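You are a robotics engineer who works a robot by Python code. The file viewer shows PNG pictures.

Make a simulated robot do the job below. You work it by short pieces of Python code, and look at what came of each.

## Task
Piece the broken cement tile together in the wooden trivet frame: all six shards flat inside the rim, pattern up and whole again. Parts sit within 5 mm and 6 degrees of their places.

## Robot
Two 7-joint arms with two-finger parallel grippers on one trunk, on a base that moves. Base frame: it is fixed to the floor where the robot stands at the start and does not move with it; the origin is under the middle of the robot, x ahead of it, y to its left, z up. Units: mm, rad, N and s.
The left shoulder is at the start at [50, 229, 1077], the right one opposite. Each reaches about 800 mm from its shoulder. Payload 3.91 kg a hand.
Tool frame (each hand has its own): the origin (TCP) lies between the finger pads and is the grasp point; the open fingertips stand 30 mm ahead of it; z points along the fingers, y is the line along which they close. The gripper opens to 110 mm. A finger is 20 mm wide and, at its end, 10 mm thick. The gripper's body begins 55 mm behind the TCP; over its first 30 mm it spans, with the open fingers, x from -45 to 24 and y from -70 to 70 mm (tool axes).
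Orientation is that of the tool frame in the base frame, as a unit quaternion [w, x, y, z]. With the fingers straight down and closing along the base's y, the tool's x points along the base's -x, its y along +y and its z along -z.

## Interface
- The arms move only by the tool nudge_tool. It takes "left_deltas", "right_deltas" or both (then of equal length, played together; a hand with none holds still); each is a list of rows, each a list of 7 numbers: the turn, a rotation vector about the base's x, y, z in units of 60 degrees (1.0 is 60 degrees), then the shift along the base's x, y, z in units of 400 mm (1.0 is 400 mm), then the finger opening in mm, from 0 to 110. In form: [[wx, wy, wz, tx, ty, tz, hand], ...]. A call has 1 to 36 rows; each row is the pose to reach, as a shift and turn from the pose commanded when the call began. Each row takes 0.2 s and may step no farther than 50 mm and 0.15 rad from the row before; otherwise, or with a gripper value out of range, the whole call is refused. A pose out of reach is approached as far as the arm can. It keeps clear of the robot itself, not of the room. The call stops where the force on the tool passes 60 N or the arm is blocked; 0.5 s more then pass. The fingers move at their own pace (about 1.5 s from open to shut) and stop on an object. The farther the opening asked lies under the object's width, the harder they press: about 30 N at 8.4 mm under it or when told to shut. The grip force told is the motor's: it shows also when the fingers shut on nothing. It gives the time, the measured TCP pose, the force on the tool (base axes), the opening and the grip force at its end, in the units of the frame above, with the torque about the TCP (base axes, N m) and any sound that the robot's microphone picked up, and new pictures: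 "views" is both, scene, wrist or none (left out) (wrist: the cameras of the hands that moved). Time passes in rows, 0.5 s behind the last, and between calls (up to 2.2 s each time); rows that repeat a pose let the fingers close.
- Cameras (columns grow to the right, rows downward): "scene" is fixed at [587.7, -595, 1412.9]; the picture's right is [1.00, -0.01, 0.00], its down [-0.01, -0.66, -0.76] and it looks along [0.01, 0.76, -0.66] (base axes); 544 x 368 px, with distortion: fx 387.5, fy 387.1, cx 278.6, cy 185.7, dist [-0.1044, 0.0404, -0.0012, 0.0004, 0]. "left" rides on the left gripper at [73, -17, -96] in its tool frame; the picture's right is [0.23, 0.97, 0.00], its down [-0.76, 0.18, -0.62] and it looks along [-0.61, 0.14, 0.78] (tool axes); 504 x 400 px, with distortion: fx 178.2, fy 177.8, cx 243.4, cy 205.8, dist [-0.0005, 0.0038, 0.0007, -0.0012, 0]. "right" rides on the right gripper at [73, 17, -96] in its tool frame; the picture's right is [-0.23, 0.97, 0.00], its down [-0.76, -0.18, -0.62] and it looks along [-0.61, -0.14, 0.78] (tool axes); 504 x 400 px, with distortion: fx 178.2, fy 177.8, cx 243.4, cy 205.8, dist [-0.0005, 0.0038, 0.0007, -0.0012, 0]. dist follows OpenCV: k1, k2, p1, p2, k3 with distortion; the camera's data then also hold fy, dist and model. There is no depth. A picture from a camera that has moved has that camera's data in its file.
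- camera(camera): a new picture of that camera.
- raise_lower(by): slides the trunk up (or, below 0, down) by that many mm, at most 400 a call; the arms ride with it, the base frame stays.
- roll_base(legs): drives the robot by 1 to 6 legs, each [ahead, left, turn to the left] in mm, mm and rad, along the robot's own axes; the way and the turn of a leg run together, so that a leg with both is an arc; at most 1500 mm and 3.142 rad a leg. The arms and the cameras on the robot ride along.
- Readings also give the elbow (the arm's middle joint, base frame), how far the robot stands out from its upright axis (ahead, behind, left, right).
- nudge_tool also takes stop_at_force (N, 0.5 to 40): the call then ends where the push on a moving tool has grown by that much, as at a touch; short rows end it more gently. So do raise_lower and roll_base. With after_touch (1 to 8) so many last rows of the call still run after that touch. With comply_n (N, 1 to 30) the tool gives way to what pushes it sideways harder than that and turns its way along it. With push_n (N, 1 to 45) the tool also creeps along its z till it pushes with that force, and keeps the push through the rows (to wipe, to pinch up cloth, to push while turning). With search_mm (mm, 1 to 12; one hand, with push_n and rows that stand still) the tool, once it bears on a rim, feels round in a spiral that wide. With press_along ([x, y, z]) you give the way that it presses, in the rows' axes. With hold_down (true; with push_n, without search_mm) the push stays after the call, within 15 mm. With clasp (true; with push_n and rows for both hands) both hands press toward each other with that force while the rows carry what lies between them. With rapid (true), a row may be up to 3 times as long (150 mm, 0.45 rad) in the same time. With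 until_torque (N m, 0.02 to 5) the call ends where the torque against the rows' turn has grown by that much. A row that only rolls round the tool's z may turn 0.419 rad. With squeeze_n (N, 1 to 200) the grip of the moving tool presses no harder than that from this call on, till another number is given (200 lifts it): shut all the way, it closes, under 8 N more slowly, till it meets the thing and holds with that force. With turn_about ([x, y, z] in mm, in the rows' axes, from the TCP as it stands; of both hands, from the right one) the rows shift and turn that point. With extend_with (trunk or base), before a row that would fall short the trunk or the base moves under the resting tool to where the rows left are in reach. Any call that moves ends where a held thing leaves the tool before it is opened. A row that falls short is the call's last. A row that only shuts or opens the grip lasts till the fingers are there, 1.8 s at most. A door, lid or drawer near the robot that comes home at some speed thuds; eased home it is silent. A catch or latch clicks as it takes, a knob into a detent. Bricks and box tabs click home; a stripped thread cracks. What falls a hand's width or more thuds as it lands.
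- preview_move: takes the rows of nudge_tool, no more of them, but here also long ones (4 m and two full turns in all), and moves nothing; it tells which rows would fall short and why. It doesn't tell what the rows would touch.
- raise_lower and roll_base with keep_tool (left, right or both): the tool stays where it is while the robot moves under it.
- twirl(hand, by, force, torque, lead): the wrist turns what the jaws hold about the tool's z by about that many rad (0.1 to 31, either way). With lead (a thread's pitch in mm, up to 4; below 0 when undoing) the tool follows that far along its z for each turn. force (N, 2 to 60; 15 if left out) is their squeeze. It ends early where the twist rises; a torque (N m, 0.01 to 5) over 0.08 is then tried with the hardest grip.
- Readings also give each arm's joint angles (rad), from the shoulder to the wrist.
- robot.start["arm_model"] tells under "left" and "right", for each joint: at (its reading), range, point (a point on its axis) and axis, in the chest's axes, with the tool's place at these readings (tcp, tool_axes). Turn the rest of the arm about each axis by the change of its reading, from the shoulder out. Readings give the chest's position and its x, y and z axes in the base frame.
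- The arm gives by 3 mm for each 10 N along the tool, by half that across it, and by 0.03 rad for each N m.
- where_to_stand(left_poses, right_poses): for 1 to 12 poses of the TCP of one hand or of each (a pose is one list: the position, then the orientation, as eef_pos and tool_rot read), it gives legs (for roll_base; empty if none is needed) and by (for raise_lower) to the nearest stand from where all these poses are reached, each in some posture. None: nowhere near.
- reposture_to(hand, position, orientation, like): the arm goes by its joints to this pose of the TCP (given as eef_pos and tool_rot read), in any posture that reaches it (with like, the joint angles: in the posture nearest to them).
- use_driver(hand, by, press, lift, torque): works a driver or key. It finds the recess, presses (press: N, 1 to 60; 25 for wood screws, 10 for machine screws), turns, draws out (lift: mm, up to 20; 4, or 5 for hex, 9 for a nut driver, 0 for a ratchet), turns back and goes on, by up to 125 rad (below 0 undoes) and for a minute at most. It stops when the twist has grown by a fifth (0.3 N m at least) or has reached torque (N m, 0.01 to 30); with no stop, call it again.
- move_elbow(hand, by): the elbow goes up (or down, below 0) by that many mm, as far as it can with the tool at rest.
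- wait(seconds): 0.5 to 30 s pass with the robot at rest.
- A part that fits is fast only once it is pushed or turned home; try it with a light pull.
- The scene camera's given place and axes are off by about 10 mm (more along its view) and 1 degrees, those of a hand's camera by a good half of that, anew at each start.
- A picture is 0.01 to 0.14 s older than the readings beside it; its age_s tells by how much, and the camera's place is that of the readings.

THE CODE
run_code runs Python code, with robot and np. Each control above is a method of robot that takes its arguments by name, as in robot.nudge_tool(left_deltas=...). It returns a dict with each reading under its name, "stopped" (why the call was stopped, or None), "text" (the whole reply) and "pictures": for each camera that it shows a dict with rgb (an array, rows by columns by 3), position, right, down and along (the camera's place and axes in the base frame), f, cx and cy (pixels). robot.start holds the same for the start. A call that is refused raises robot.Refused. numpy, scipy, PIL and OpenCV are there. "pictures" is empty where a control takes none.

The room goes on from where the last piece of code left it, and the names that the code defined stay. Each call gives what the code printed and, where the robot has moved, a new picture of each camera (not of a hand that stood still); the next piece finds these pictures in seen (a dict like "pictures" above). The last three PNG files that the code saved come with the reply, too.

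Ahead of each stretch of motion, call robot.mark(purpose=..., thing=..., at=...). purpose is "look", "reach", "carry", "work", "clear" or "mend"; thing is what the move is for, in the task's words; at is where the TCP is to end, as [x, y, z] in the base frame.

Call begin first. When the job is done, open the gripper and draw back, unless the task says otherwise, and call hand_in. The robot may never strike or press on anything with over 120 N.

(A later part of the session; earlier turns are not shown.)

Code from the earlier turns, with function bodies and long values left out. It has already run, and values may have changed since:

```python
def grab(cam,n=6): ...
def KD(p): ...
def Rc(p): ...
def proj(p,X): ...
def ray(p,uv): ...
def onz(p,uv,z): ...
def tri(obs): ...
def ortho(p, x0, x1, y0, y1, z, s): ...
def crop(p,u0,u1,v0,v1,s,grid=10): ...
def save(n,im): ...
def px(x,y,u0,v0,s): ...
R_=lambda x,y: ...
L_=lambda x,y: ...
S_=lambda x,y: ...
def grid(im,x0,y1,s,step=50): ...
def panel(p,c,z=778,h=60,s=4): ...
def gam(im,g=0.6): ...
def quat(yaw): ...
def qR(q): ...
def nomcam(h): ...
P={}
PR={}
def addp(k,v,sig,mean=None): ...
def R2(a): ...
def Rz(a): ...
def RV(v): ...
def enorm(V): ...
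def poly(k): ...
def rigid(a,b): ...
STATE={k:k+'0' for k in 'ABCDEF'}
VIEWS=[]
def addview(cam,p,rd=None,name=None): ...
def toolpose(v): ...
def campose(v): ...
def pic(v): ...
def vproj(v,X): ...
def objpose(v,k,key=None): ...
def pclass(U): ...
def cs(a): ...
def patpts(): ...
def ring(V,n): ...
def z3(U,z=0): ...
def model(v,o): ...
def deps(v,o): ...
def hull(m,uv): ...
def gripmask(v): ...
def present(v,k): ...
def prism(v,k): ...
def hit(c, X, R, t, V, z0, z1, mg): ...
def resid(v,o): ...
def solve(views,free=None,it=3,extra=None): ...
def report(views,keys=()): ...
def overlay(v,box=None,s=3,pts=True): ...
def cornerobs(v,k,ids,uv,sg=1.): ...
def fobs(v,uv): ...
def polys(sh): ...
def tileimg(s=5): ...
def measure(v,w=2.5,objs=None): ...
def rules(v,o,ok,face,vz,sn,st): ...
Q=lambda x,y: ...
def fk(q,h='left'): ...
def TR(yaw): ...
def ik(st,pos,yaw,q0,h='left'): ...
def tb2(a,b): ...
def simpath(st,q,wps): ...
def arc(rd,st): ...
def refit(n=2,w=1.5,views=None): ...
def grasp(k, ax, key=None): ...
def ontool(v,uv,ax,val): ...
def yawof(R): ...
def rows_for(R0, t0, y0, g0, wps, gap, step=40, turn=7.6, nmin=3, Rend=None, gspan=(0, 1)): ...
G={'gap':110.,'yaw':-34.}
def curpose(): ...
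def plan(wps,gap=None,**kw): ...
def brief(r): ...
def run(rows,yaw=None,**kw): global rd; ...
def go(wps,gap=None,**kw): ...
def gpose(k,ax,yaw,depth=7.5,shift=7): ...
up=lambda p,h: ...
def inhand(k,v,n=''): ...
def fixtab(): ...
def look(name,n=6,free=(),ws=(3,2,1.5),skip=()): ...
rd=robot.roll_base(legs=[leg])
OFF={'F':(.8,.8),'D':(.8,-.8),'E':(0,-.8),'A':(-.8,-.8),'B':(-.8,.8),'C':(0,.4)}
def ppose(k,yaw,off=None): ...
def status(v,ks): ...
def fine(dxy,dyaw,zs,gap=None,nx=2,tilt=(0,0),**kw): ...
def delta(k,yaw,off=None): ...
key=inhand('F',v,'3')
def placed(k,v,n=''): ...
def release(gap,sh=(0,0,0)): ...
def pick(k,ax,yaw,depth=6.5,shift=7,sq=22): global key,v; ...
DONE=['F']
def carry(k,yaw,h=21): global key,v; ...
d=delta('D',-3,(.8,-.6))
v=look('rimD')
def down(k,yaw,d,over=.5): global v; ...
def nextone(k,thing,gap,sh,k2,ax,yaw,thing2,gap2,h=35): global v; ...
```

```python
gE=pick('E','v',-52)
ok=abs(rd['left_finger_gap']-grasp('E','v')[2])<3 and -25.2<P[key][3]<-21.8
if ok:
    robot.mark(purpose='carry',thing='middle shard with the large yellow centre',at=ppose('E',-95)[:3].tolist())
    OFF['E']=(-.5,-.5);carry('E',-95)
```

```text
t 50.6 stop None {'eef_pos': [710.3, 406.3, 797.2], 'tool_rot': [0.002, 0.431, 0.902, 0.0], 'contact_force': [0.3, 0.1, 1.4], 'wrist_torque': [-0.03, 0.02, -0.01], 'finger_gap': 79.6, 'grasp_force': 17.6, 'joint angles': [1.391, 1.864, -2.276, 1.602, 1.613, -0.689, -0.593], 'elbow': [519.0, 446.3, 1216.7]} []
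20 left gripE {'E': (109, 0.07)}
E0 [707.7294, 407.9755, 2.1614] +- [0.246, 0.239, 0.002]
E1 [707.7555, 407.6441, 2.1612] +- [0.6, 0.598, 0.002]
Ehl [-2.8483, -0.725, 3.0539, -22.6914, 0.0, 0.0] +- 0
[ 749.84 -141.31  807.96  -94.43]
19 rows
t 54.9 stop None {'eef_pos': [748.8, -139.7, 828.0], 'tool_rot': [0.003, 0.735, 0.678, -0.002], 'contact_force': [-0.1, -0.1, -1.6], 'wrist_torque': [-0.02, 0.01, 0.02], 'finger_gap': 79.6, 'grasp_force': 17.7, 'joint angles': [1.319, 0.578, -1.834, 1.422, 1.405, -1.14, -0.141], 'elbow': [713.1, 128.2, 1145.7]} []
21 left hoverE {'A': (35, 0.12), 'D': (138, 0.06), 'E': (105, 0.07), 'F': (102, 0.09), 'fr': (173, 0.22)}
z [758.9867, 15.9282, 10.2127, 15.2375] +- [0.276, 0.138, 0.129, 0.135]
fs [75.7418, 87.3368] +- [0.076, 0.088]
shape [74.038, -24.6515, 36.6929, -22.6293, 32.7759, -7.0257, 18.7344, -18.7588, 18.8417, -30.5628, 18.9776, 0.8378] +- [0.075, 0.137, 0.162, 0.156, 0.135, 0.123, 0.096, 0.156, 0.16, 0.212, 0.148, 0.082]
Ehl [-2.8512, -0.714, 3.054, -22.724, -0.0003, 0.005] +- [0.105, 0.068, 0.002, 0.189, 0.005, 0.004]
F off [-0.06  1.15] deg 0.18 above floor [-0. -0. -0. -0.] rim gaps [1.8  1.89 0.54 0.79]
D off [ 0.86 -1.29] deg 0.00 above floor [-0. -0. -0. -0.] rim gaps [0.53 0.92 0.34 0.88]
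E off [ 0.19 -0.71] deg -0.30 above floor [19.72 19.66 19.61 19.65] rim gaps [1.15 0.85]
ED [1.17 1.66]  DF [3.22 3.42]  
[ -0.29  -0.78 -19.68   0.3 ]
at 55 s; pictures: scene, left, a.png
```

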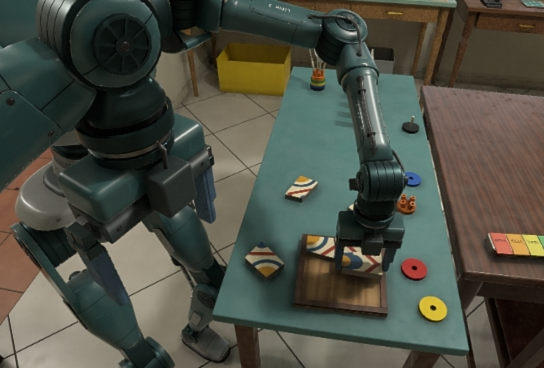

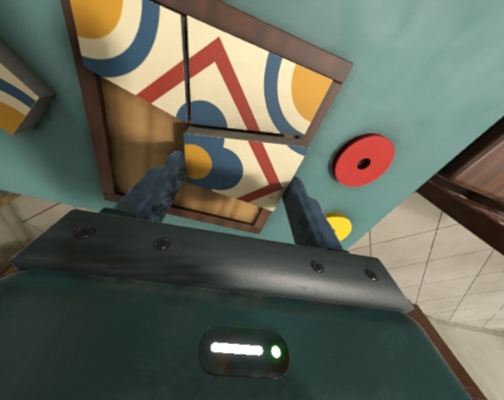

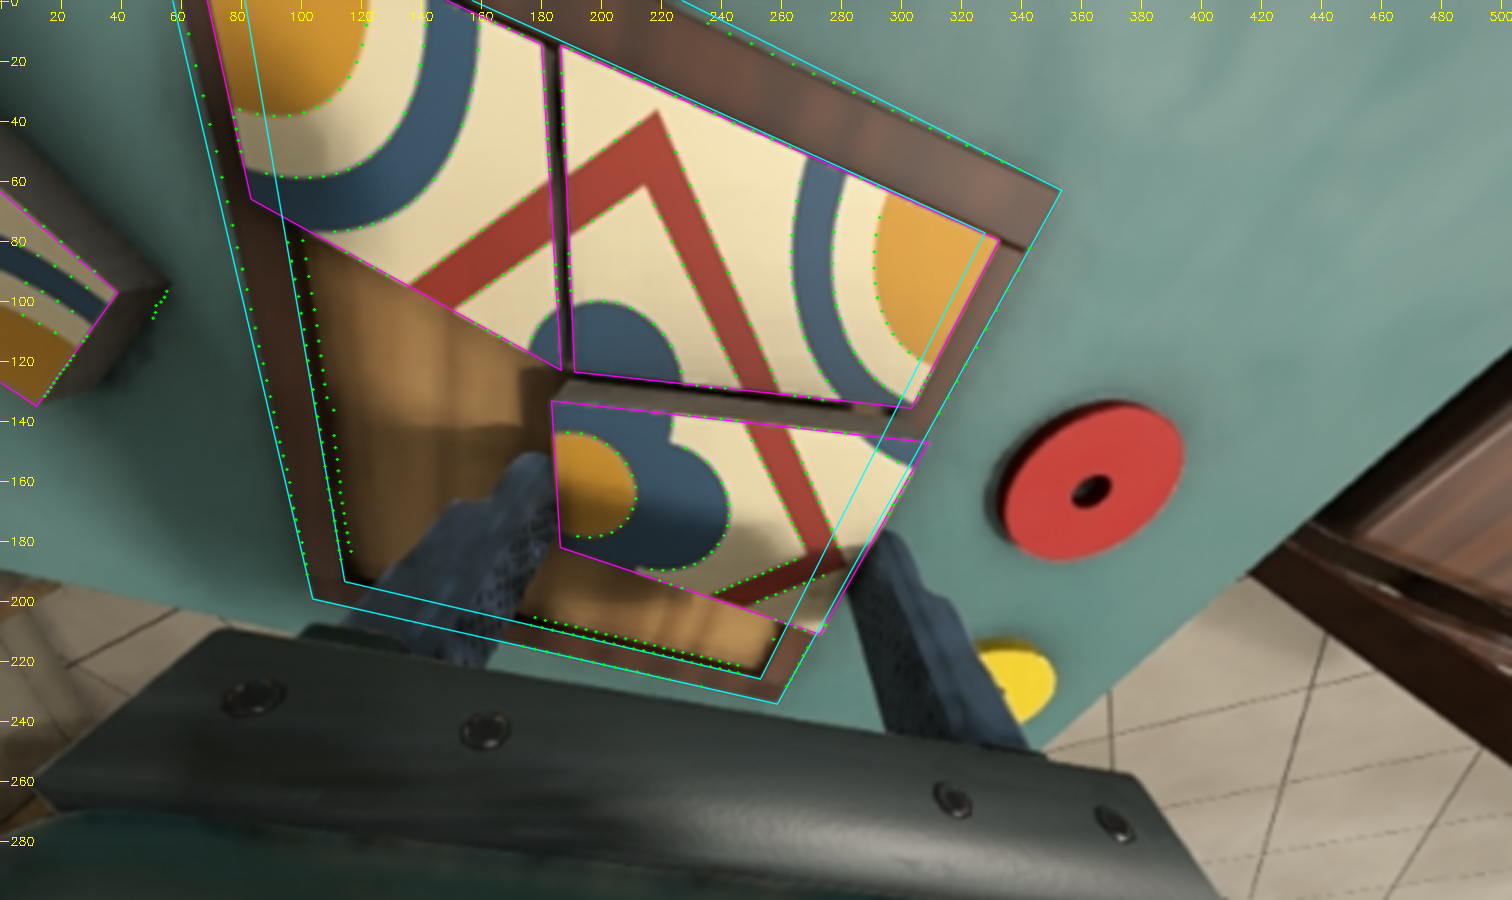

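```python
d=delta('E',-95)
fine((-.2,-.3),.2,[-1.5,-4,-7.5,-11,d[2]+7.],stop_at_force=4)
OFF['E']=(.6,-.6)
v=look('rimE');status(v,DONE+['E']);print(delta('E',-95))
```

```text
t 56.4 stop None {'eef_pos': [749.3, -141.8, 816.3], 'tool_rot': [0.001, 0.735, 0.678, 0.0], 'contact_force': [0.3, -0.7, -1.6], 'wrist_torque': [0.02, -0.01, 0.0], 'finger_gap': 79.6, 'grasp_force': 18.5, 'joint angles': [1.297, 0.557, -1.838, 1.388, 1.398, -1.129, -0.15], 'elbow': [709.7, 126.7, 1138.1]} []
F off [-0.06  1.15] deg 0.18 above floor [-0. -0. -0. -0.] rim gaps [1.8  1.89 0.54 0.79]
D off [ 0.86 -1.29] deg 0.00 above floor [-0. -0. -0. -0.] rim gaps [0.53 0.92 0.34 0.88]
E off [-0.74 -0.88] deg -0.32 above floor [7.76 8.22 8.13 7.84] rim gaps [0.99 0.66]
ED [2.1  2.62]  DF [3.22 3.42]  
[-0.03  1.43 -7.95  0.32]
at 56 s; pictures: scene, left
```

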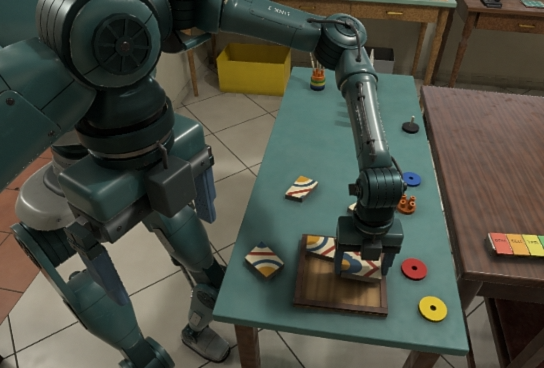

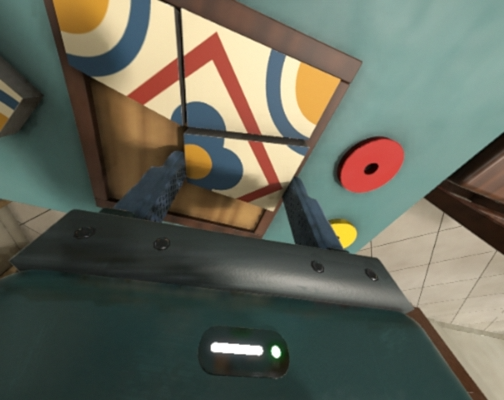

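```python
down('E',-95,np.array([-.2,1.1,-7.6,.25]),over=.2)
```

```text
t 57.9 stop None {'eef_pos': [749.3, -139.8, 809.0], 'tool_rot': [0.0, 0.733, 0.681, 0.0], 'contact_force': [-0.1, -1.0, -2.1], 'wrist_torque': [0.0, -0.02, 0.0], 'finger_gap': 79.6, 'grasp_force': 17.5, 'joint angles': [1.281, 0.553, -1.838, 1.372, 1.391, -1.117, -0.148], 'elbow': [711.0, 122.1, 1134.0]} []
23 left downE {'A': (5, 0.29), 'D': (134, 0.06), 'E': (98, 0.07), 'F': (100, 0.11), 'fr': (118, 0.2)}
F off [-0.06  1.15] deg 0.18 above floor [-0. -0. -0. -0.] rim gaps [1.8  1.89 0.54 0.79]
D off [ 0.86 -1.29] deg 0.00 above floor [-0. -0. -0. -0.] rim gaps [0.53 0.92 0.34 0.88]
E off [ 1.07 -0.56] deg 0.17 above floor [-0.12  0.29  0.23 -0.03] rim gaps [1.11 1.3 ]
ED [0.58 0.37]  DF [3.22 3.42]  
[-0.04 -0.43 -0.06 -0.17]
at 58 s; pictures: scene, left
```

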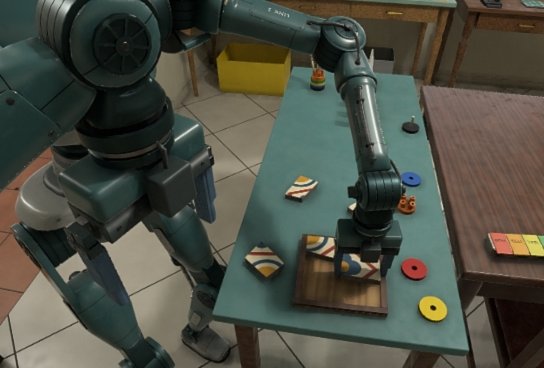

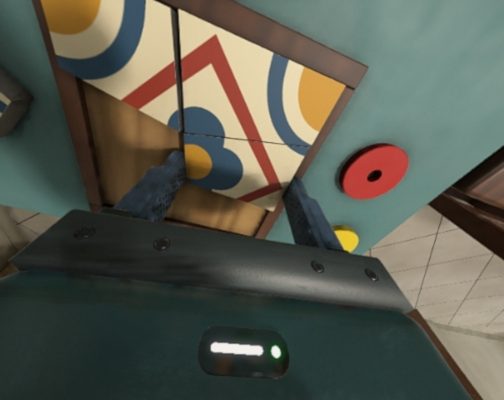

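```python
nextone('E','middle shard with the large yellow centre',92,(0,0,0),'A','v',-133,'corner shard beside the frame',92)
status(v,DONE)
```

```text
t 58.5 stop None {'eef_pos': [749.6, -139.6, 807.5], 'tool_rot': [0.0, 0.733, 0.681, 0.0], 'contact_force': [-0.5, 0.0, -0.4], 'mean force': [0.34, 0.05, -0.85], 'wrist_torque': [0.01, 0.02, -0.01], 'finger_gap': 91.8, 'grasp_force': 0.1, 'joint angles': [1.279, 0.557, -1.838, 1.375, 1.389, -1.117, -0.147], 'elbow': [712.3, 125.6, 1134.1]} []
[ 555.92 -105.12  798.41 -133.24]
11 rows
t 61.1 stop None {'eef_pos': [555.9, -104.2, 834.0], 'tool_rot': [-0.001, 0.917, 0.398, -0.002], 'contact_force': [0.4, 0.5, 0.1], 'wrist_torque': [0.0, 0.02, 0.01], 'finger_gap': 91.8, 'grasp_force': 0.1, 'joint angles': [1.319, 0.557, -1.983, 2.049, 1.107, -1.204, -0.098], 'elbow': [715.9, 126.6, 1139.2]} []
24 left aboveA {'A': (142, 0.08), 'D': (9, 0.22), 'E': (35, 0.18), 'F': (92, 0.06), 'fr': (161, 0.18), 'fing': (39, 0.09)}
c_left [-0.0053, 0.0043, 0.0033, -3.5637, 6.4106, -2.0913] +- [0.001, 0.001, 0.0, 0.114, 0.087, 0.166]
z [759.1681, 15.7565, 10.0322, 15.0403] +- [0.252, 0.118, 0.092, 0.101]
shape [74.1145, -24.6907, 36.7395, -22.6204, 32.7618, -6.9676, 18.721, -18.7121, 18.8705, -30.5554, 18.9935, 0.8073] +- [0.069, 0.128, 0.146, 0.156, 0.13, 0.12, 0.094, 0.141, 0.147, 0.211, 0.143, 0.077]
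A0 [558.0108, -102.0476, 0.73] +- [0.194, 0.177, 0.001]
(array([ 556.92, -104.36,  834.63]), np.float64(-133.08534569128432)) [ 555.83 -105.13  798.42 -133.24]
F off [0.14 1.44] deg 0.16 above floor [-0. -0. -0. -0.] rim gaps [1.57 1.66 0.27 0.51]
D off [ 1.04 -1.06] deg -0.06 above floor [-0. -0. -0. -0.] rim gaps [0.77 0.82 0.53 0.67]
E off [ 1.56 -0.24] deg 0.31 above floor [-0. -0. -0. -0.] rim gaps [1.38 1.69]
ED [ 0.36 -0.1 ]  DF [3.19 3.48]
at 61 s; pictures: scene, left, a.png
```

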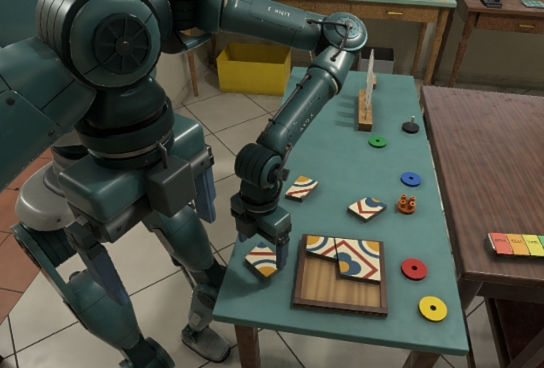

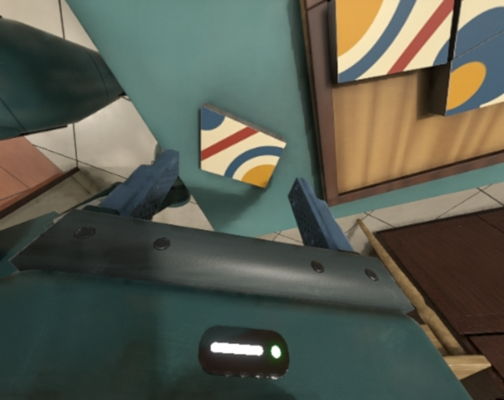

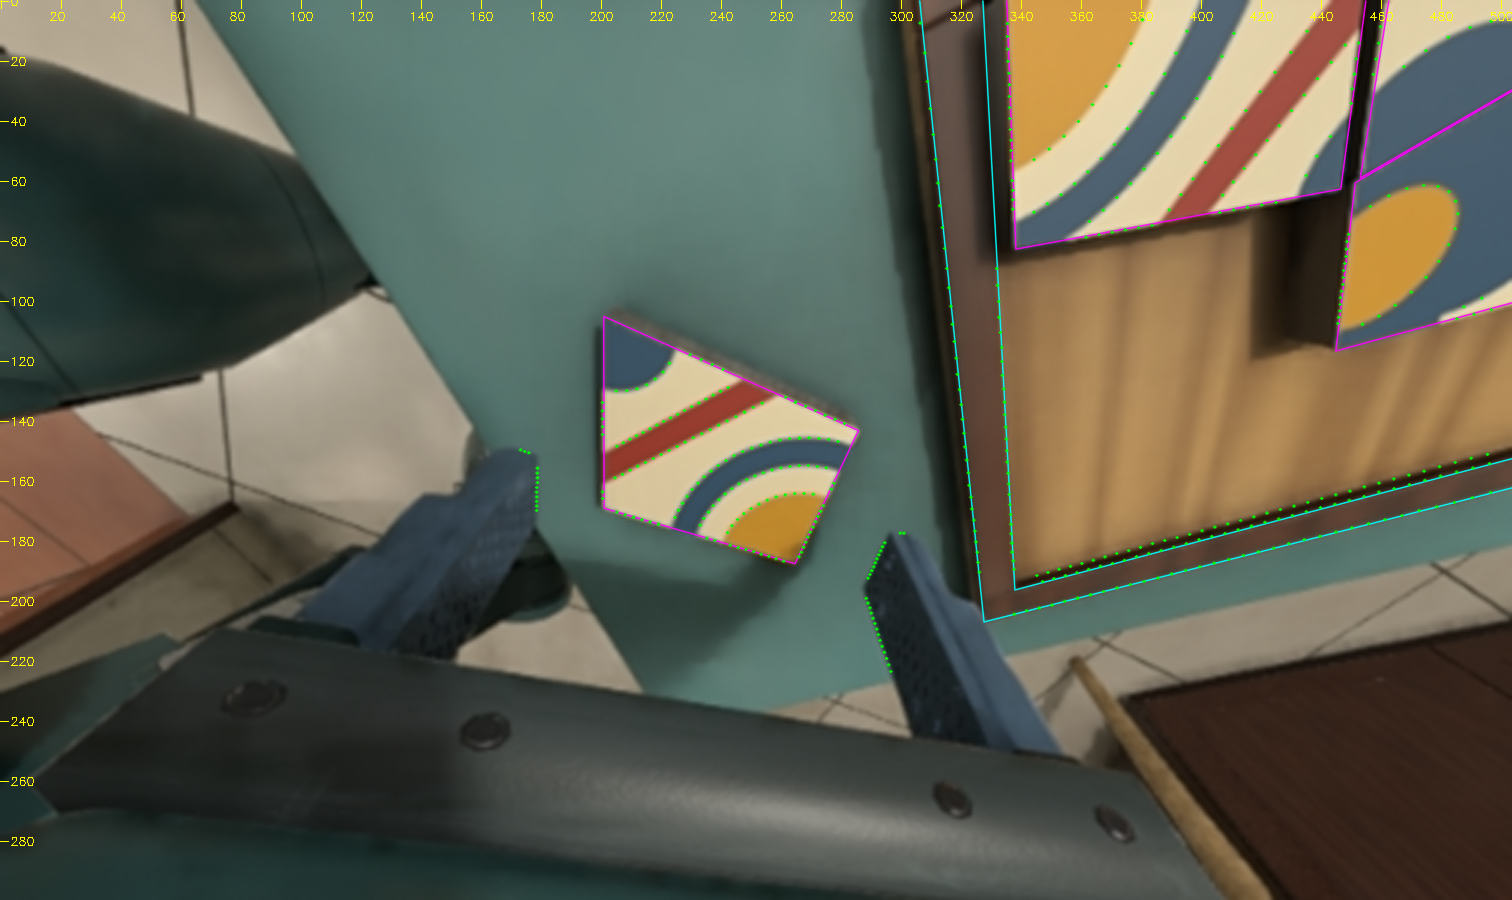

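```python
gA=pick('A','v',-133)
ok=abs(rd['left_finger_gap']-grasp('A','v')[2])<3 and -25.2<P[key][3]<-21.8
if ok:
    OFF['A']=(.3,-.3)
    robot.mark(purpose='carry',thing='corner shard beside the frame',at=ppose('A',-95)[:3].tolist())
    carry('A',-95)
```

```text
t 63.5 stop None {'eef_pos': [554.4, -105.7, 798.3], 'tool_rot': [0.0, 0.919, 0.394, 0.002], 'contact_force': [0.5, 0.5, 0.5], 'wrist_torque': [0.01, -0.02, 0.0], 'finger_gap': 70.8, 'grasp_force': 19.2, 'joint angles': [1.244, 0.518, -2.014, 1.962, 1.033, -1.161, -0.105], 'elbow': [704.3, 120.3, 1120.9]} []
25 left gripA {'A': (123, 0.07), 'F': (58, 0.05), 'fr': (135, 0.19)}
A0 [558.0108, -102.0476, 0.73] +- [0.194, 0.177, 0.001]
A1 [558.0854, -102.0258, 0.7315] +- [0.093, 0.075, 0.001]
Ahl [-5.0878, -0.4332, 3.0623, -22.8909, 0.0, 0.0] +- 0
[ 745.61 -192.6   807.85  -94.83]
11 rows
t 66.1 stop None {'eef_pos': [745.3, -192.6, 828.0], 'tool_rot': [0.002, 0.736, 0.677, -0.003], 'contact_force': [0.5, -0.5, -2.1], 'wrist_torque': [-0.01, -0.01, -0.01], 'finger_gap': 70.6, 'grasp_force': 19.3, 'joint angles': [1.304, 0.417, -1.794, 1.251, 1.433, -1.18, -0.161], 'elbow': [700.4, 83.4, 1132.9]} []
26 left hoverA {'A': (113, 0.07), 'D': (33, 0.04), 'E': (119, 0.07), 'fr': (99, 0.17)}
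z [759.105, 15.765, 10.0417, 15.043] +- [0.222, 0.084, 0.084, 0.093]
fs [75.7947, 87.388] +- [0.063, 0.072]
shape [74.1049, -24.65, 36.7244, -22.6181, 32.7627, -6.9625, 18.7174, -18.6619, 18.847, -30.5539, 18.9806, 0.7997] +- [0.065, 0.119, 0.146, 0.155, 0.129, 0.119, 0.094, 0.128, 0.146, 0.211, 0.142, 0.076]
Ahl [-5.1262, -0.4276, 3.063, -22.8621, -0.0014, 0.0019] +- [0.12, 0.063, 0.002, 0.194, 0.005, 0.006]
F off [0.08 1.52] deg 0.24 above floor [0. 0. 0. 0.] rim gaps [1.63 1.79 0.2  0.48]
D off [ 1.08 -1.  ] deg -0.00 above floor [0. 0. 0. 0.] rim gaps [0.85 0.78 0.65 0.73]
E off [ 1.44 -0.23] deg 0.17 above floor [0. 0. 0. 0.] rim gaps [1.49 1.69]
A off [0.44 0.45] deg 0.27 above floor [20.8  20.61 20.72 20.92] rim gaps [2.52 2.03 2.29 2.2 ]
AE [2.09 1.9 ]  ED [0.39 0.21]  DF [3.19 3.49]  
[  0.66  -0.39 -20.8   -0.27]
at 66 s; pictures: scene, left, a.png
```

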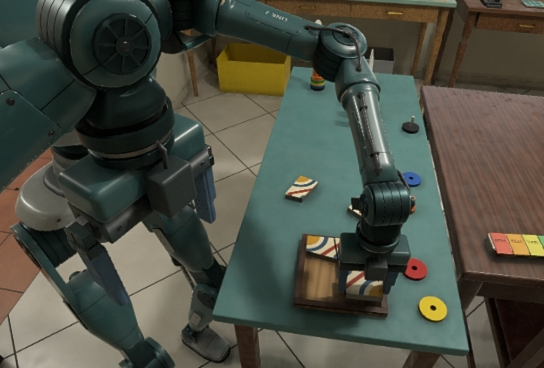

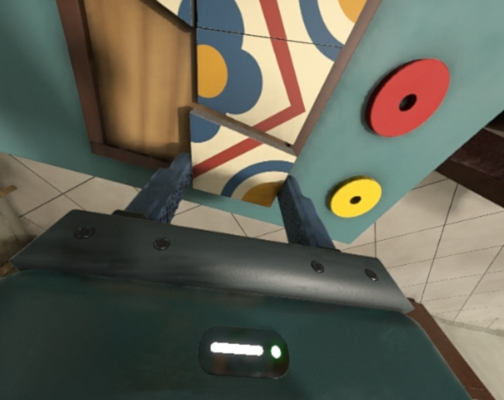

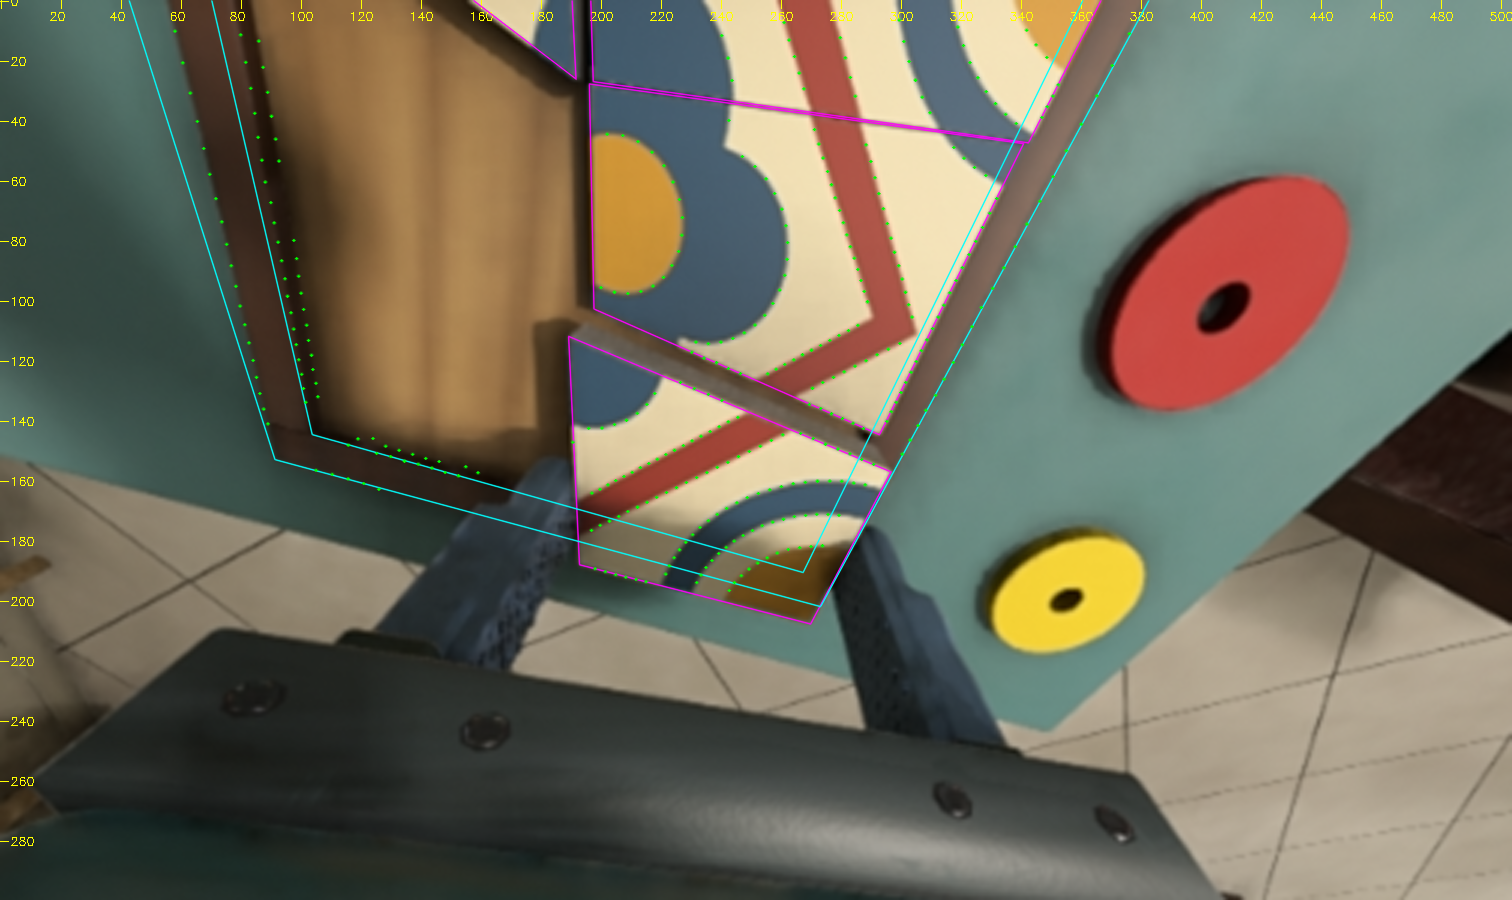

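```python
d=delta('A',-95)
fine((.45,-.05),-.1,[-1.5,-4,-7.5,-11,-14,-16.5,-18.5,-20,d[2]-.2],stop_at_force=3.5)
v=look('downA');report([v]);status(v,DONE+['A']);print(delta('A',-95))
```

```text
t 68.1 stop None {'eef_pos': [745.0, -193.0, 807.8], 'tool_rot': [0.002, 0.736, 0.677, -0.002], 'contact_force': [-1.0, 1.2, 1.8], 'wrist_torque': [0.09, -0.04, 0.02], 'finger_gap': 70.6, 'grasp_force': 18.3, 'joint angles': [1.265, 0.393, -1.796, 1.197, 1.419, -1.15, -0.18], 'elbow': [699.2, 78.1, 1125.9]} []
27 left downA {'A': (108, 0.08), 'D': (24, 0.05), 'E': (113, 0.06), 'fr': (121, 0.12)}
F off [0.08 1.52] deg 0.24 above floor [0. 0. 0. 0.] rim gaps [1.63 1.79 0.2  0.48]
D off [ 1.08 -1.  ] deg -0.00 above floor [0. 0. 0. 0.] rim gaps [0.85 0.78 0.65 0.73]
E off [ 1.44 -0.23] deg 0.17 above floor [0. 0. 0. 0.] rim gaps [1.49 1.69]
A off [0.33 0.08] deg 0.27 above floor [0.46 0.25 0.27 0.5 ] rim gaps [2.42 1.66 1.93 2.1 ]
AE [2.17 1.98]  ED [0.39 0.21]  DF [3.19 3.49]  
[ 0.35 -0.24 -0.41 -0.27]
at 68 s; pictures: scene, left
```

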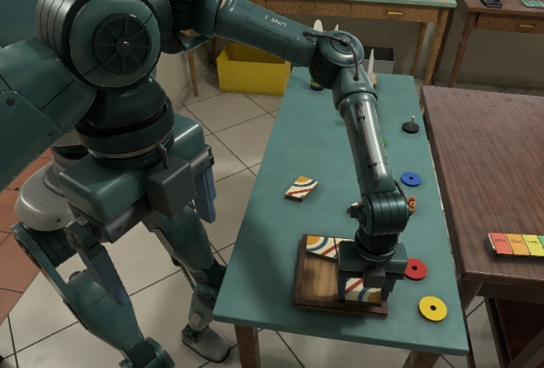

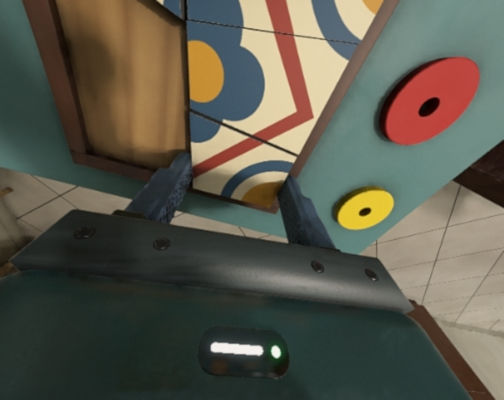

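```python
nextone('A','corner shard beside the frame',83,(0,0,0),'B','u',-125,'last corner shard',70)
```

```text
t 68.7 stop None {'eef_pos': [745.1, -193.9, 807.3], 'tool_rot': [0.001, 0.735, 0.678, -0.001], 'contact_force': [-0.7, 0.3, -0.1], 'mean force': [-0.06, 0.08, 0.27], 'wrist_torque': [0.01, -0.02, -0.03], 'finger_gap': 82.8, 'grasp_force': 0.0, 'joint angles': [1.264, 0.391, -1.798, 1.196, 1.415, -1.148, -0.18], 'elbow': [694.0, 79.0, 1122.3]} []
[ 648.1   116.29  798.37 -124.65]
14 rows
t 71.9 stop None {'eef_pos': [649.2, 116.9, 833.7], 'tool_rot': [0.0, 0.885, 0.465, 0.001], 'contact_force': [-0.2, -0.1, 0.2], 'wrist_torque': [-0.01, -0.02, 0.01], 'finger_gap': 70.3, 'grasp_force': 0.1, 'joint angles': [1.271, 1.41, -2.039, 2.218, 1.007, -1.021, -0.59], 'elbow': [632.7, 369.5, 1188.9]} []
28 left aboveB {'B': (142, 0.08), 'C': (133, 0.09), 'fr': (36, 0.4), 'fing': (49, 0.14)}
c_left [-0.0051, 0.0042, 0.0033, -3.5735, 6.3894, -2.0365] +- [0.0, 0.001, 0.0, 0.102, 0.078, 0.145]
z [759.0876, 15.7733, 10.0307, 15.0378] +- [0.211, 0.075, 0.081, 0.089]
shape [74.1119, -24.6543, 36.7267, -22.6583, 32.7832, -6.9207, 18.708, -18.6696, 18.8462, -30.6642, 19.0028, 0.8127] +- [0.061, 0.119, 0.145, 0.128, 0.126, 0.107, 0.092, 0.125, 0.146, 0.176, 0.135, 0.069]
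B0 [651.6045, 121.3657, -0.5518] +- [0.178, 0.153, 0.002]
(array([648.67, 117.45, 832.52]), np.float64(-124.63125952528058)) [ 648.05  116.28  798.36 -124.76]
at 72 s; pictures: scene, left, a.png
```

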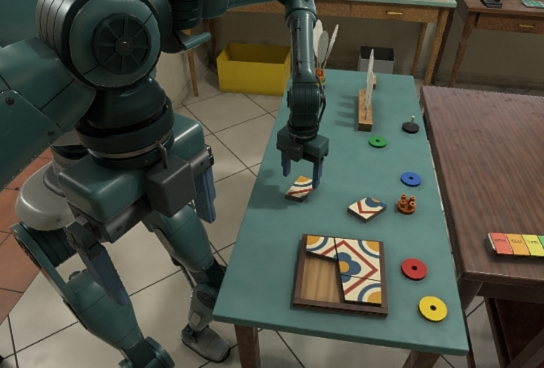

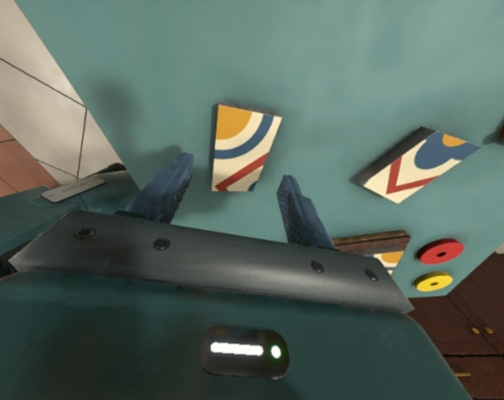

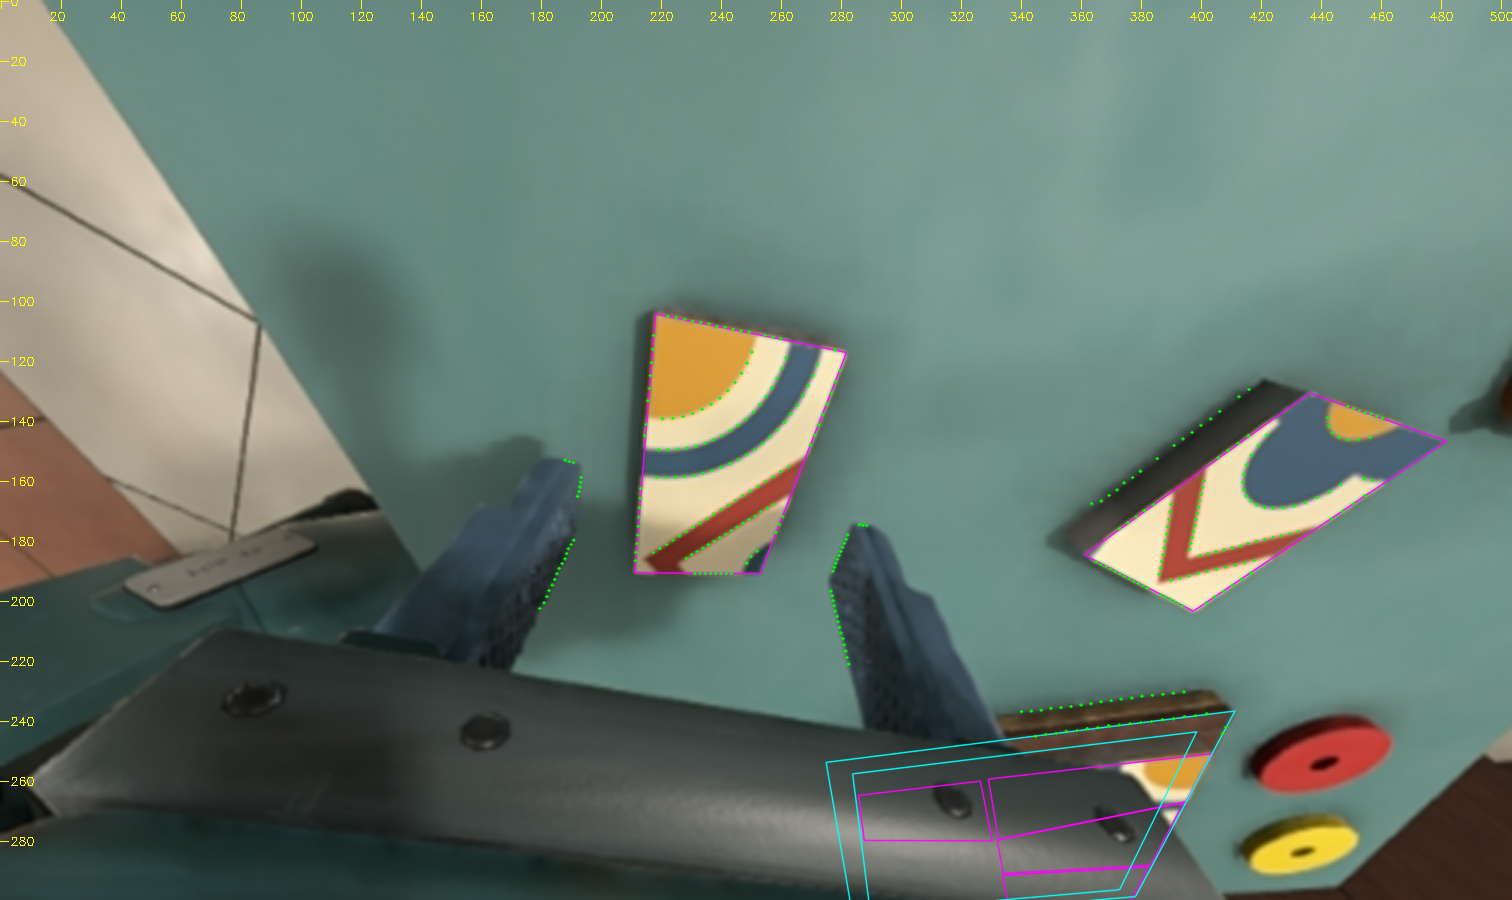

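```python
v['skip'].append('fr');v['obs'].pop('fr',None);P[STATE['fr']][:]=PR[STATE['fr']][0]
gB=pick('B','u',-125,shift=6)
ok=abs(rd['left_finger_gap']-grasp('B','u')[2])<3 and -25.2<P[key][3]<-21.8
if ok:
    OFF['B']=(-.3,.45)
    robot.mark(purpose='carry',thing='last corner shard',at=ppose('B',-12)[:3].tolist())
    carry('B',-12)
```

```text
t 74.9 stop None {'eef_pos': [647.9, 116.7, 799.7], 'tool_rot': [-0.001, 0.887, 0.461, 0.001], 'contact_force': [0.9, 0.3, 0.2], 'wrist_torque': [0.01, 0.03, 0.0], 'finger_gap': 46.3, 'grasp_force': 17.4, 'joint angles': [1.196, 1.335, -2.059, 2.133, 0.942, -0.941, -0.548], 'elbow': [643.8, 350.3, 1174.8]} []
29 left gripB {'B': (143, 0.09), 'C': (126, 0.1), 'fr': (11, 0.52)}
B0 [651.6045, 121.3657, -0.5518] +- [0.178, 0.153, 0.002]
B1 [651.3061, 121.3374, -0.5506] +- [0.147, 0.202, 0.002]
Bhl [-5.7581, 0.0744, 1.6327, -23.5396, 0.0, 0.0] +- 0
[ 676.93 -177.19  808.43  -12.99]
19 rows
t 79.1 stop None {'eef_pos': [676.5, -176.5, 829.7], 'tool_rot': [0.001, 0.115, 0.993, -0.002], 'contact_force': [0.1, -0.5, -1.4], 'wrist_torque': [0.01, 0.01, -0.02], 'finger_gap': 46.3, 'grasp_force': 17.3, 'joint angles': [1.23, 0.489, -1.723, 1.548, 1.262, -1.255, 1.504], 'elbow': [699.8, 109.3, 1117.6]} []
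30 left hoverB {'A': (36, 0.03), 'B': (115, 0.08), 'C': (92, 0.18), 'D': (67, 0.05), 'F': (100, 0.06), 'fr': (37, 0.79)}
z [759.1073, 15.784, 10.0466, 15.0605] +- [0.2, 0.072, 0.077, 0.085]
fs [75.8175, 87.4031] +- [0.058, 0.066]
shape [74.1141, -24.6545, 36.7272, -22.6975, 32.7865, -6.9618, 18.7172, -18.666, 18.8498, -30.6519, 19.0406, 0.8011] +- [0.059, 0.119, 0.145, 0.121, 0.123, 0.102, 0.092, 0.125, 0.146, 0.169, 0.129, 0.067]
Bhl [-5.7145, 0.0405, 1.6322, -23.5383, 0.0023, -0.0029] +- [0.115, 0.079, 0.002, 0.204, 0.006, 0.005]
F off [0.14 1.52] deg -0.08 above floor [-0. -0. -0. -0.] rim gaps [1.72 1.58 0.39 0.4 ]
D off [ 0.72 -1.01] deg -0.32 above floor [-0. -0. -0. -0.] rim gaps [0.92 1.4  0.52 0.84]
E off [1.05 0.04] deg -0.18 above floor [-0. -0. -0. -0.] rim gaps [1.91 1.75]
A off [-0.27  0.33] deg -0.15 above floor [-0. -0. -0. -0.] rim gaps [1.58 2.1  2.   1.75]
B off [0.2  1.12] deg -0.46 above floor [21.55 21.38 21.04 21.21] rim gaps [1.7  0.93 2.37 0.51]
AE [2.23 2.2 ]  ED [0.38 0.24]  AB [1.76 1.53]  DF [3.19 3.49]  
[  0.6   -0.69 -21.3    0.46]
at 79 s; pictures: scene, left, a.png
```

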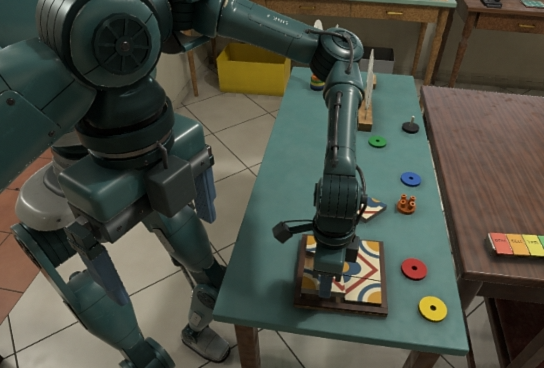

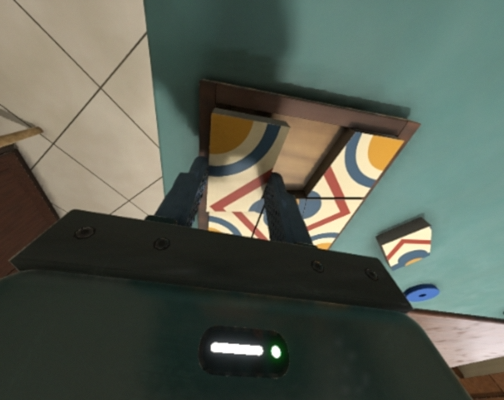

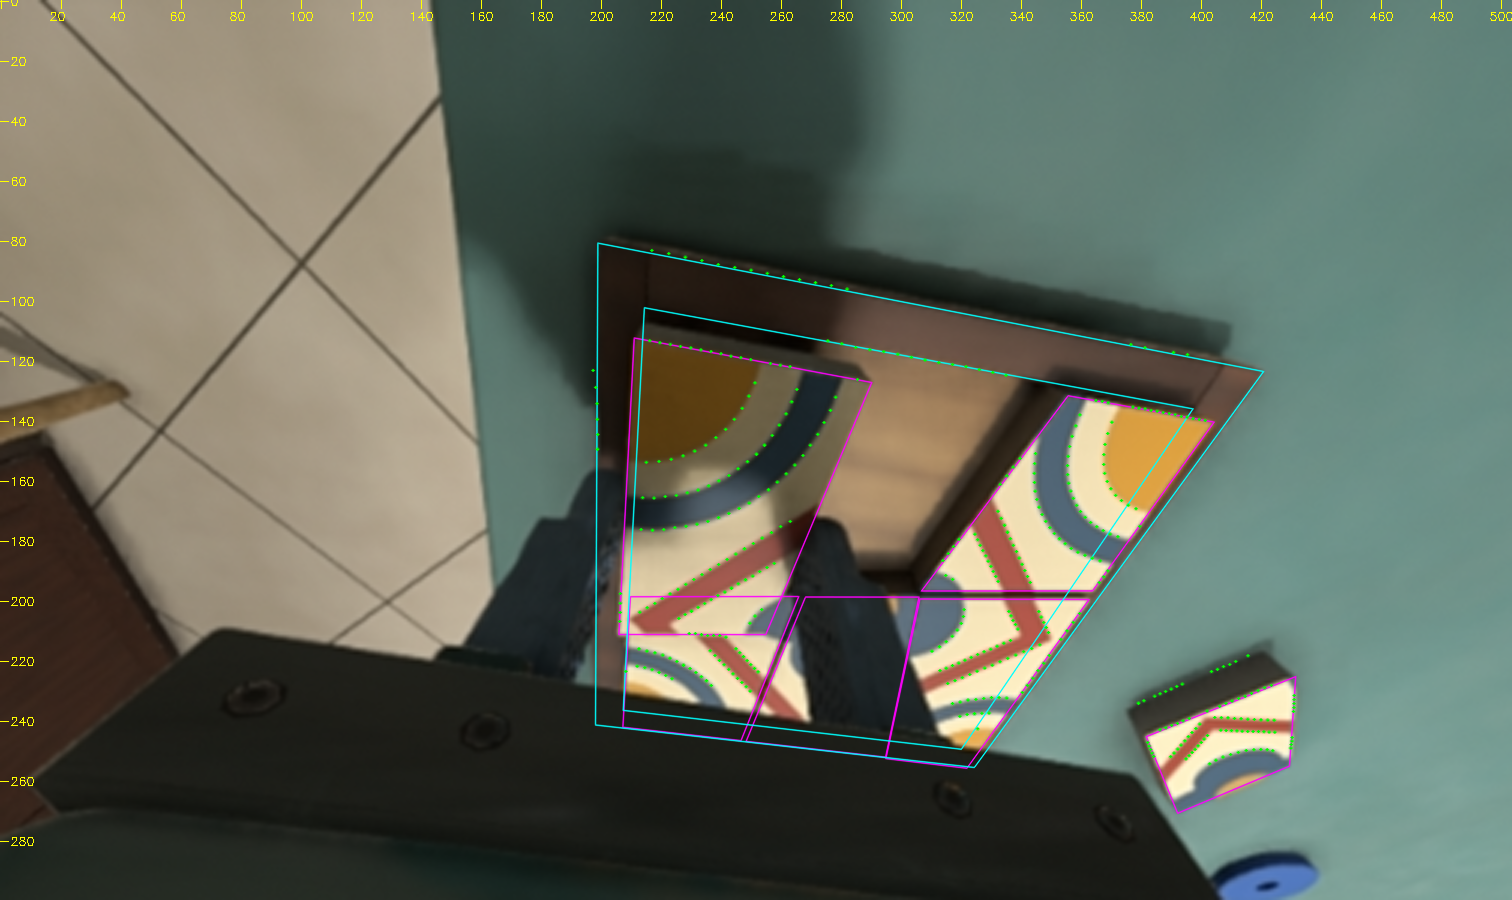

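```python
report([],['fr%d'%i for i in range(5)])
for u in VIEWS[14:]: u['state']['fr']='fr1'
STATE['fr']='fr1';P['fr1'][:]=P['fr3']
refit(2,views=VIEWS[14:]);report(VIEWS[14:],['fr0','fr1','fs','z']);status(v,DONE+['B']);print(delta('B',-12))
```

```text
fr0 [715.287, -131.7326, -0.1633] +- [0.16, 0.162, 0.001]
fr1 [715.6254, -131.5477, -0.164] +- [0.174, 0.16, 0.001]
fr2 [715.3763, -131.3233, -0.1648] +- [0.144, 0.154, 0.001]
fr3 [715.6317, -131.4687, -0.1651] +- [0.144, 0.178, 0.001]
fr4 [715.9112, -131.3411, -0.1595] +- [0.171, 0.271, 0.003]
14 left aboveD {'C': (63, 0.27), 'D': (148, 0.06), 'E': (38, 0.13), 'fing': (53, 0.17)}
15 left gripD {'C': (22, 0.25), 'D': (157, 0.07), 'E': (14, 0.08)}
16 left hoverD {'C': (131, 0.12), 'D': (121, 0.07), 'F': (85, 0.06), 'fr': (118, 0.11)}
17 left rimD {'C': (134, 0.14), 'D': (122, 0.06), 'F': (87, 0.1), 'fr': (123, 0.1)}
18 left downD {'C': (126, 0.14), 'D': (122, 0.07), 'F': (90, 0.08), 'fr': (122, 0.11)}
19 left aboveE {'E': (129, 0.06), 'fing': (53, 0.15)}
20 left gripE {'E': (108, 0.06)}
21 left hoverE {'A': (34, 0.09), 'D': (138, 0.06), 'E': (104, 0.07), 'F': (102, 0.08), 'fr': (172, 0.23)}
22 left rimE {'A': (7, 0.09), 'D': (138, 0.07), 'E': (106, 0.07), 'F': (98, 0.08), 'fr': (156, 0.21)}
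23 left downE {'A': (5, 0.99), 'D': (133, 0.07), 'E': (99, 0.06), 'F': (98, 0.08), 'fr': (116, 0.18)}
24 left aboveA {'A': (142, 0.08), 'D': (9, 0.22), 'E': (35, 0.18), 'F': (92, 0.05), 'fr': (161, 0.18), 'fing': (39, 0.08)}
25 left gripA {'A': (123, 0.07), 'F': (58, 0.05), 'fr': (135, 0.19)}
26 left hoverA {'A': (113, 0.06), 'D': (33, 0.06), 'E': (119, 0.07), 'fr': (98, 0.2)}
27 left downA {'A': (108, 0.06), 'D': (24, 0.06), 'E': (113, 0.06), 'fr': (121, 0.13)}
28 left aboveB {'B': (142, 0.08), 'C': (134, 0.09), 'fing': (49, 0.13)}
29 left gripB {'B': (143, 0.08), 'C': (127, 0.1), 'fr': (11, 0.37)}
30 left hoverB {'A': (36, 0.04), 'B': (115, 0.08), 'C': (95, 0.19), 'D': (67, 0.05), 'F': (100, 0.08), 'fr': (31, 0.47)}
fr0 [715.3155, -131.6067, -0.1631] +- [0.162, 0.163, 0.001]
fr1 [715.5014, -131.3856, -0.1637] +- [0.143, 0.155, 0.001]
fs [75.7535, 87.3288] +- [0.056, 0.063]
z [759.3449, 15.5641, 9.9731, 14.9769] +- [0.195, 0.056, 0.074, 0.082]
F off [0.05 1.34] deg 0.17 above floor [-0. -0. -0. -0.] rim gaps [1.62 1.71 0.37 0.58]
D off [ 0.94 -1.18] deg -0.08 above floor [-0. -0. -0. -0.] rim gaps [0.64 0.91 0.39 0.76]
E off [ 1.31 -0.31] deg 0.07 above floor [-0. -0. -0. -0.] rim gaps [1.4 1.5]
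A off [-0.11 -0.1 ] deg -0.02 above floor [-0. -0. -0. -0.] rim gaps [1.74 1.55 1.54 1.78]
B off [0.08 0.67] deg -0.27 above floor [21.51 21.36 21.01 21.16] rim gaps [1.65 1.21 2.05 0.96]
AE [2.28 2.4 ]  ED [0.4 0.2]  AB [1.73 1.56]  DF [3.19 3.48]  
[  0.17  -0.5  -21.27   0.27]
at 79 s; pictures: none, as the robot has not moved
```

```python
d=delta('B',-12)
fine((.15,-.2),.2,[-1.5,-4,-7.5,-11.5,d[2]+7.],stop_at_force=4)
v=look('rimB');report([v]);status(v,DONE+['B']);print(delta('B',-12))
```

```text
t 80.6 stop None {'eef_pos': [677.7, -175.8, 815.3], 'tool_rot': [0.001, 0.109, 0.994, -0.003], 'contact_force': [-0.7, 0.6, -0.9], 'wrist_torque': [0.01, 0.05, -0.01], 'finger_gap': 46.3, 'grasp_force': 17.4, 'joint angles': [1.204, 0.478, -1.728, 1.517, 1.246, -1.232, 1.499], 'elbow': [700.5, 106.6, 1110.4]} []
31 left rimB {'A': (30, 0.04), 'B': (116, 0.09), 'C': (75, 0.18), 'D': (59, 0.07), 'F': (101, 0.09), 'fr': (21, 0.55)}
F off [0.05 1.34] deg 0.17 above floor [-0. -0. -0. -0.] rim gaps [1.62 1.71 0.37 0.58]
D off [ 0.94 -1.18] deg -0.08 above floor [-0. -0. -0. -0.] rim gaps [0.64 0.91 0.39 0.76]
E off [ 1.31 -0.31] deg 0.07 above floor [-0. -0. -0. -0.] rim gaps [1.4 1.5]
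A off [-0.11 -0.1 ] deg -0.02 above floor [-0. -0. -0. -0.] rim gaps [1.74 1.55 1.54 1.78]
B off [ 0.39 -0.45] deg 0.23 above floor [7.87 7.71 7.33 7.47] rim gaps [2.33 2.09 2.03 2.28]
AE [2.28 2.4 ]  ED [0.4 0.2]  AB [0.31 0.52]  DF [3.19 3.48]  
[-0.98 -0.67 -7.61 -0.23]
at 81 s; pictures: scene, left
```

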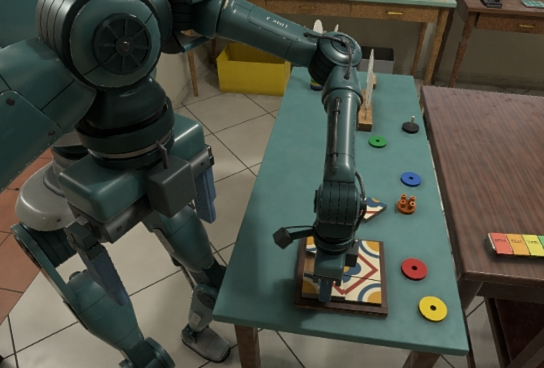

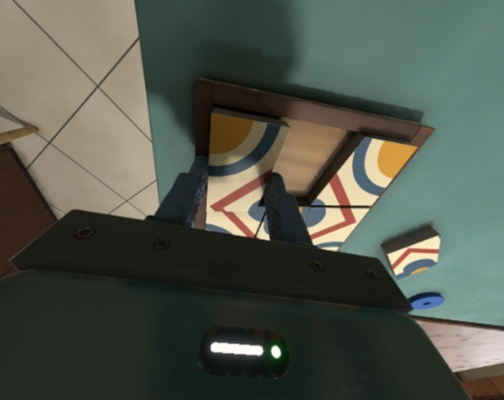

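```python
seq=[(-.3,-.3,-1),(-.4,-.4,-2.6),(-.4,-.5,-4.2),(-.5,-.9,-5.5),(-.55,-1.25,-6.5),(-.55,-1.25,-7.4)]
run([[0,0,0,x/400,y/400,z/400,G['gap']] for x,y,z in seq],stop_at_force=3.5)
OFF['B']=(-1.2,.4)
v=look('downB');report([v]);status(v,DONE+['B']);print(delta('B',-12))
```

```text
t 82.1 stop None {'eef_pos': [676.2, -178.0, 809.6], 'tool_rot': [0.0, 0.11, 0.994, -0.004], 'contact_force': [-0.5, -0.1, -1.2], 'wrist_torque': [0.0, -0.02, 0.0], 'finger_gap': 46.3, 'grasp_force': 17.5, 'joint angles': [1.192, 0.466, -1.73, 1.497, 1.237, -1.222, 1.496], 'elbow': [699.4, 105.3, 1109.6]} []
32 left downB {'A': (29, 0.06), 'B': (109, 0.1), 'C': (64, 0.17), 'D': (53, 0.07), 'F': (101, 0.11), 'fr': (26, 0.78)}
F off [0.05 1.34] deg 0.17 above floor [-0. -0. -0. -0.] rim gaps [1.62 1.71 0.37 0.58]
D off [ 0.94 -1.18] deg -0.08 above floor [-0. -0. -0. -0.] rim gaps [0.64 0.91 0.39 0.76]
E off [ 1.31 -0.31] deg 0.07 above floor [-0. -0. -0. -0.] rim gaps [1.4 1.5]
A off [-0.11 -0.1 ] deg -0.02 above floor [-0. -0. -0. -0.] rim gaps [1.74 1.55 1.54 1.78]
B off [-1.59  0.43] deg 0.16 above floor [0.89 0.71 0.39 0.57] rim gaps [0.31 1.25 0.1  1.38]
AE [2.28 2.4 ]  ED [0.4 0.2]  AB [1.55 1.71]  DF [3.19 3.48]  
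[ 0.09  0.23 -0.65 -0.16]
at 82 s; pictures: scene, left
```

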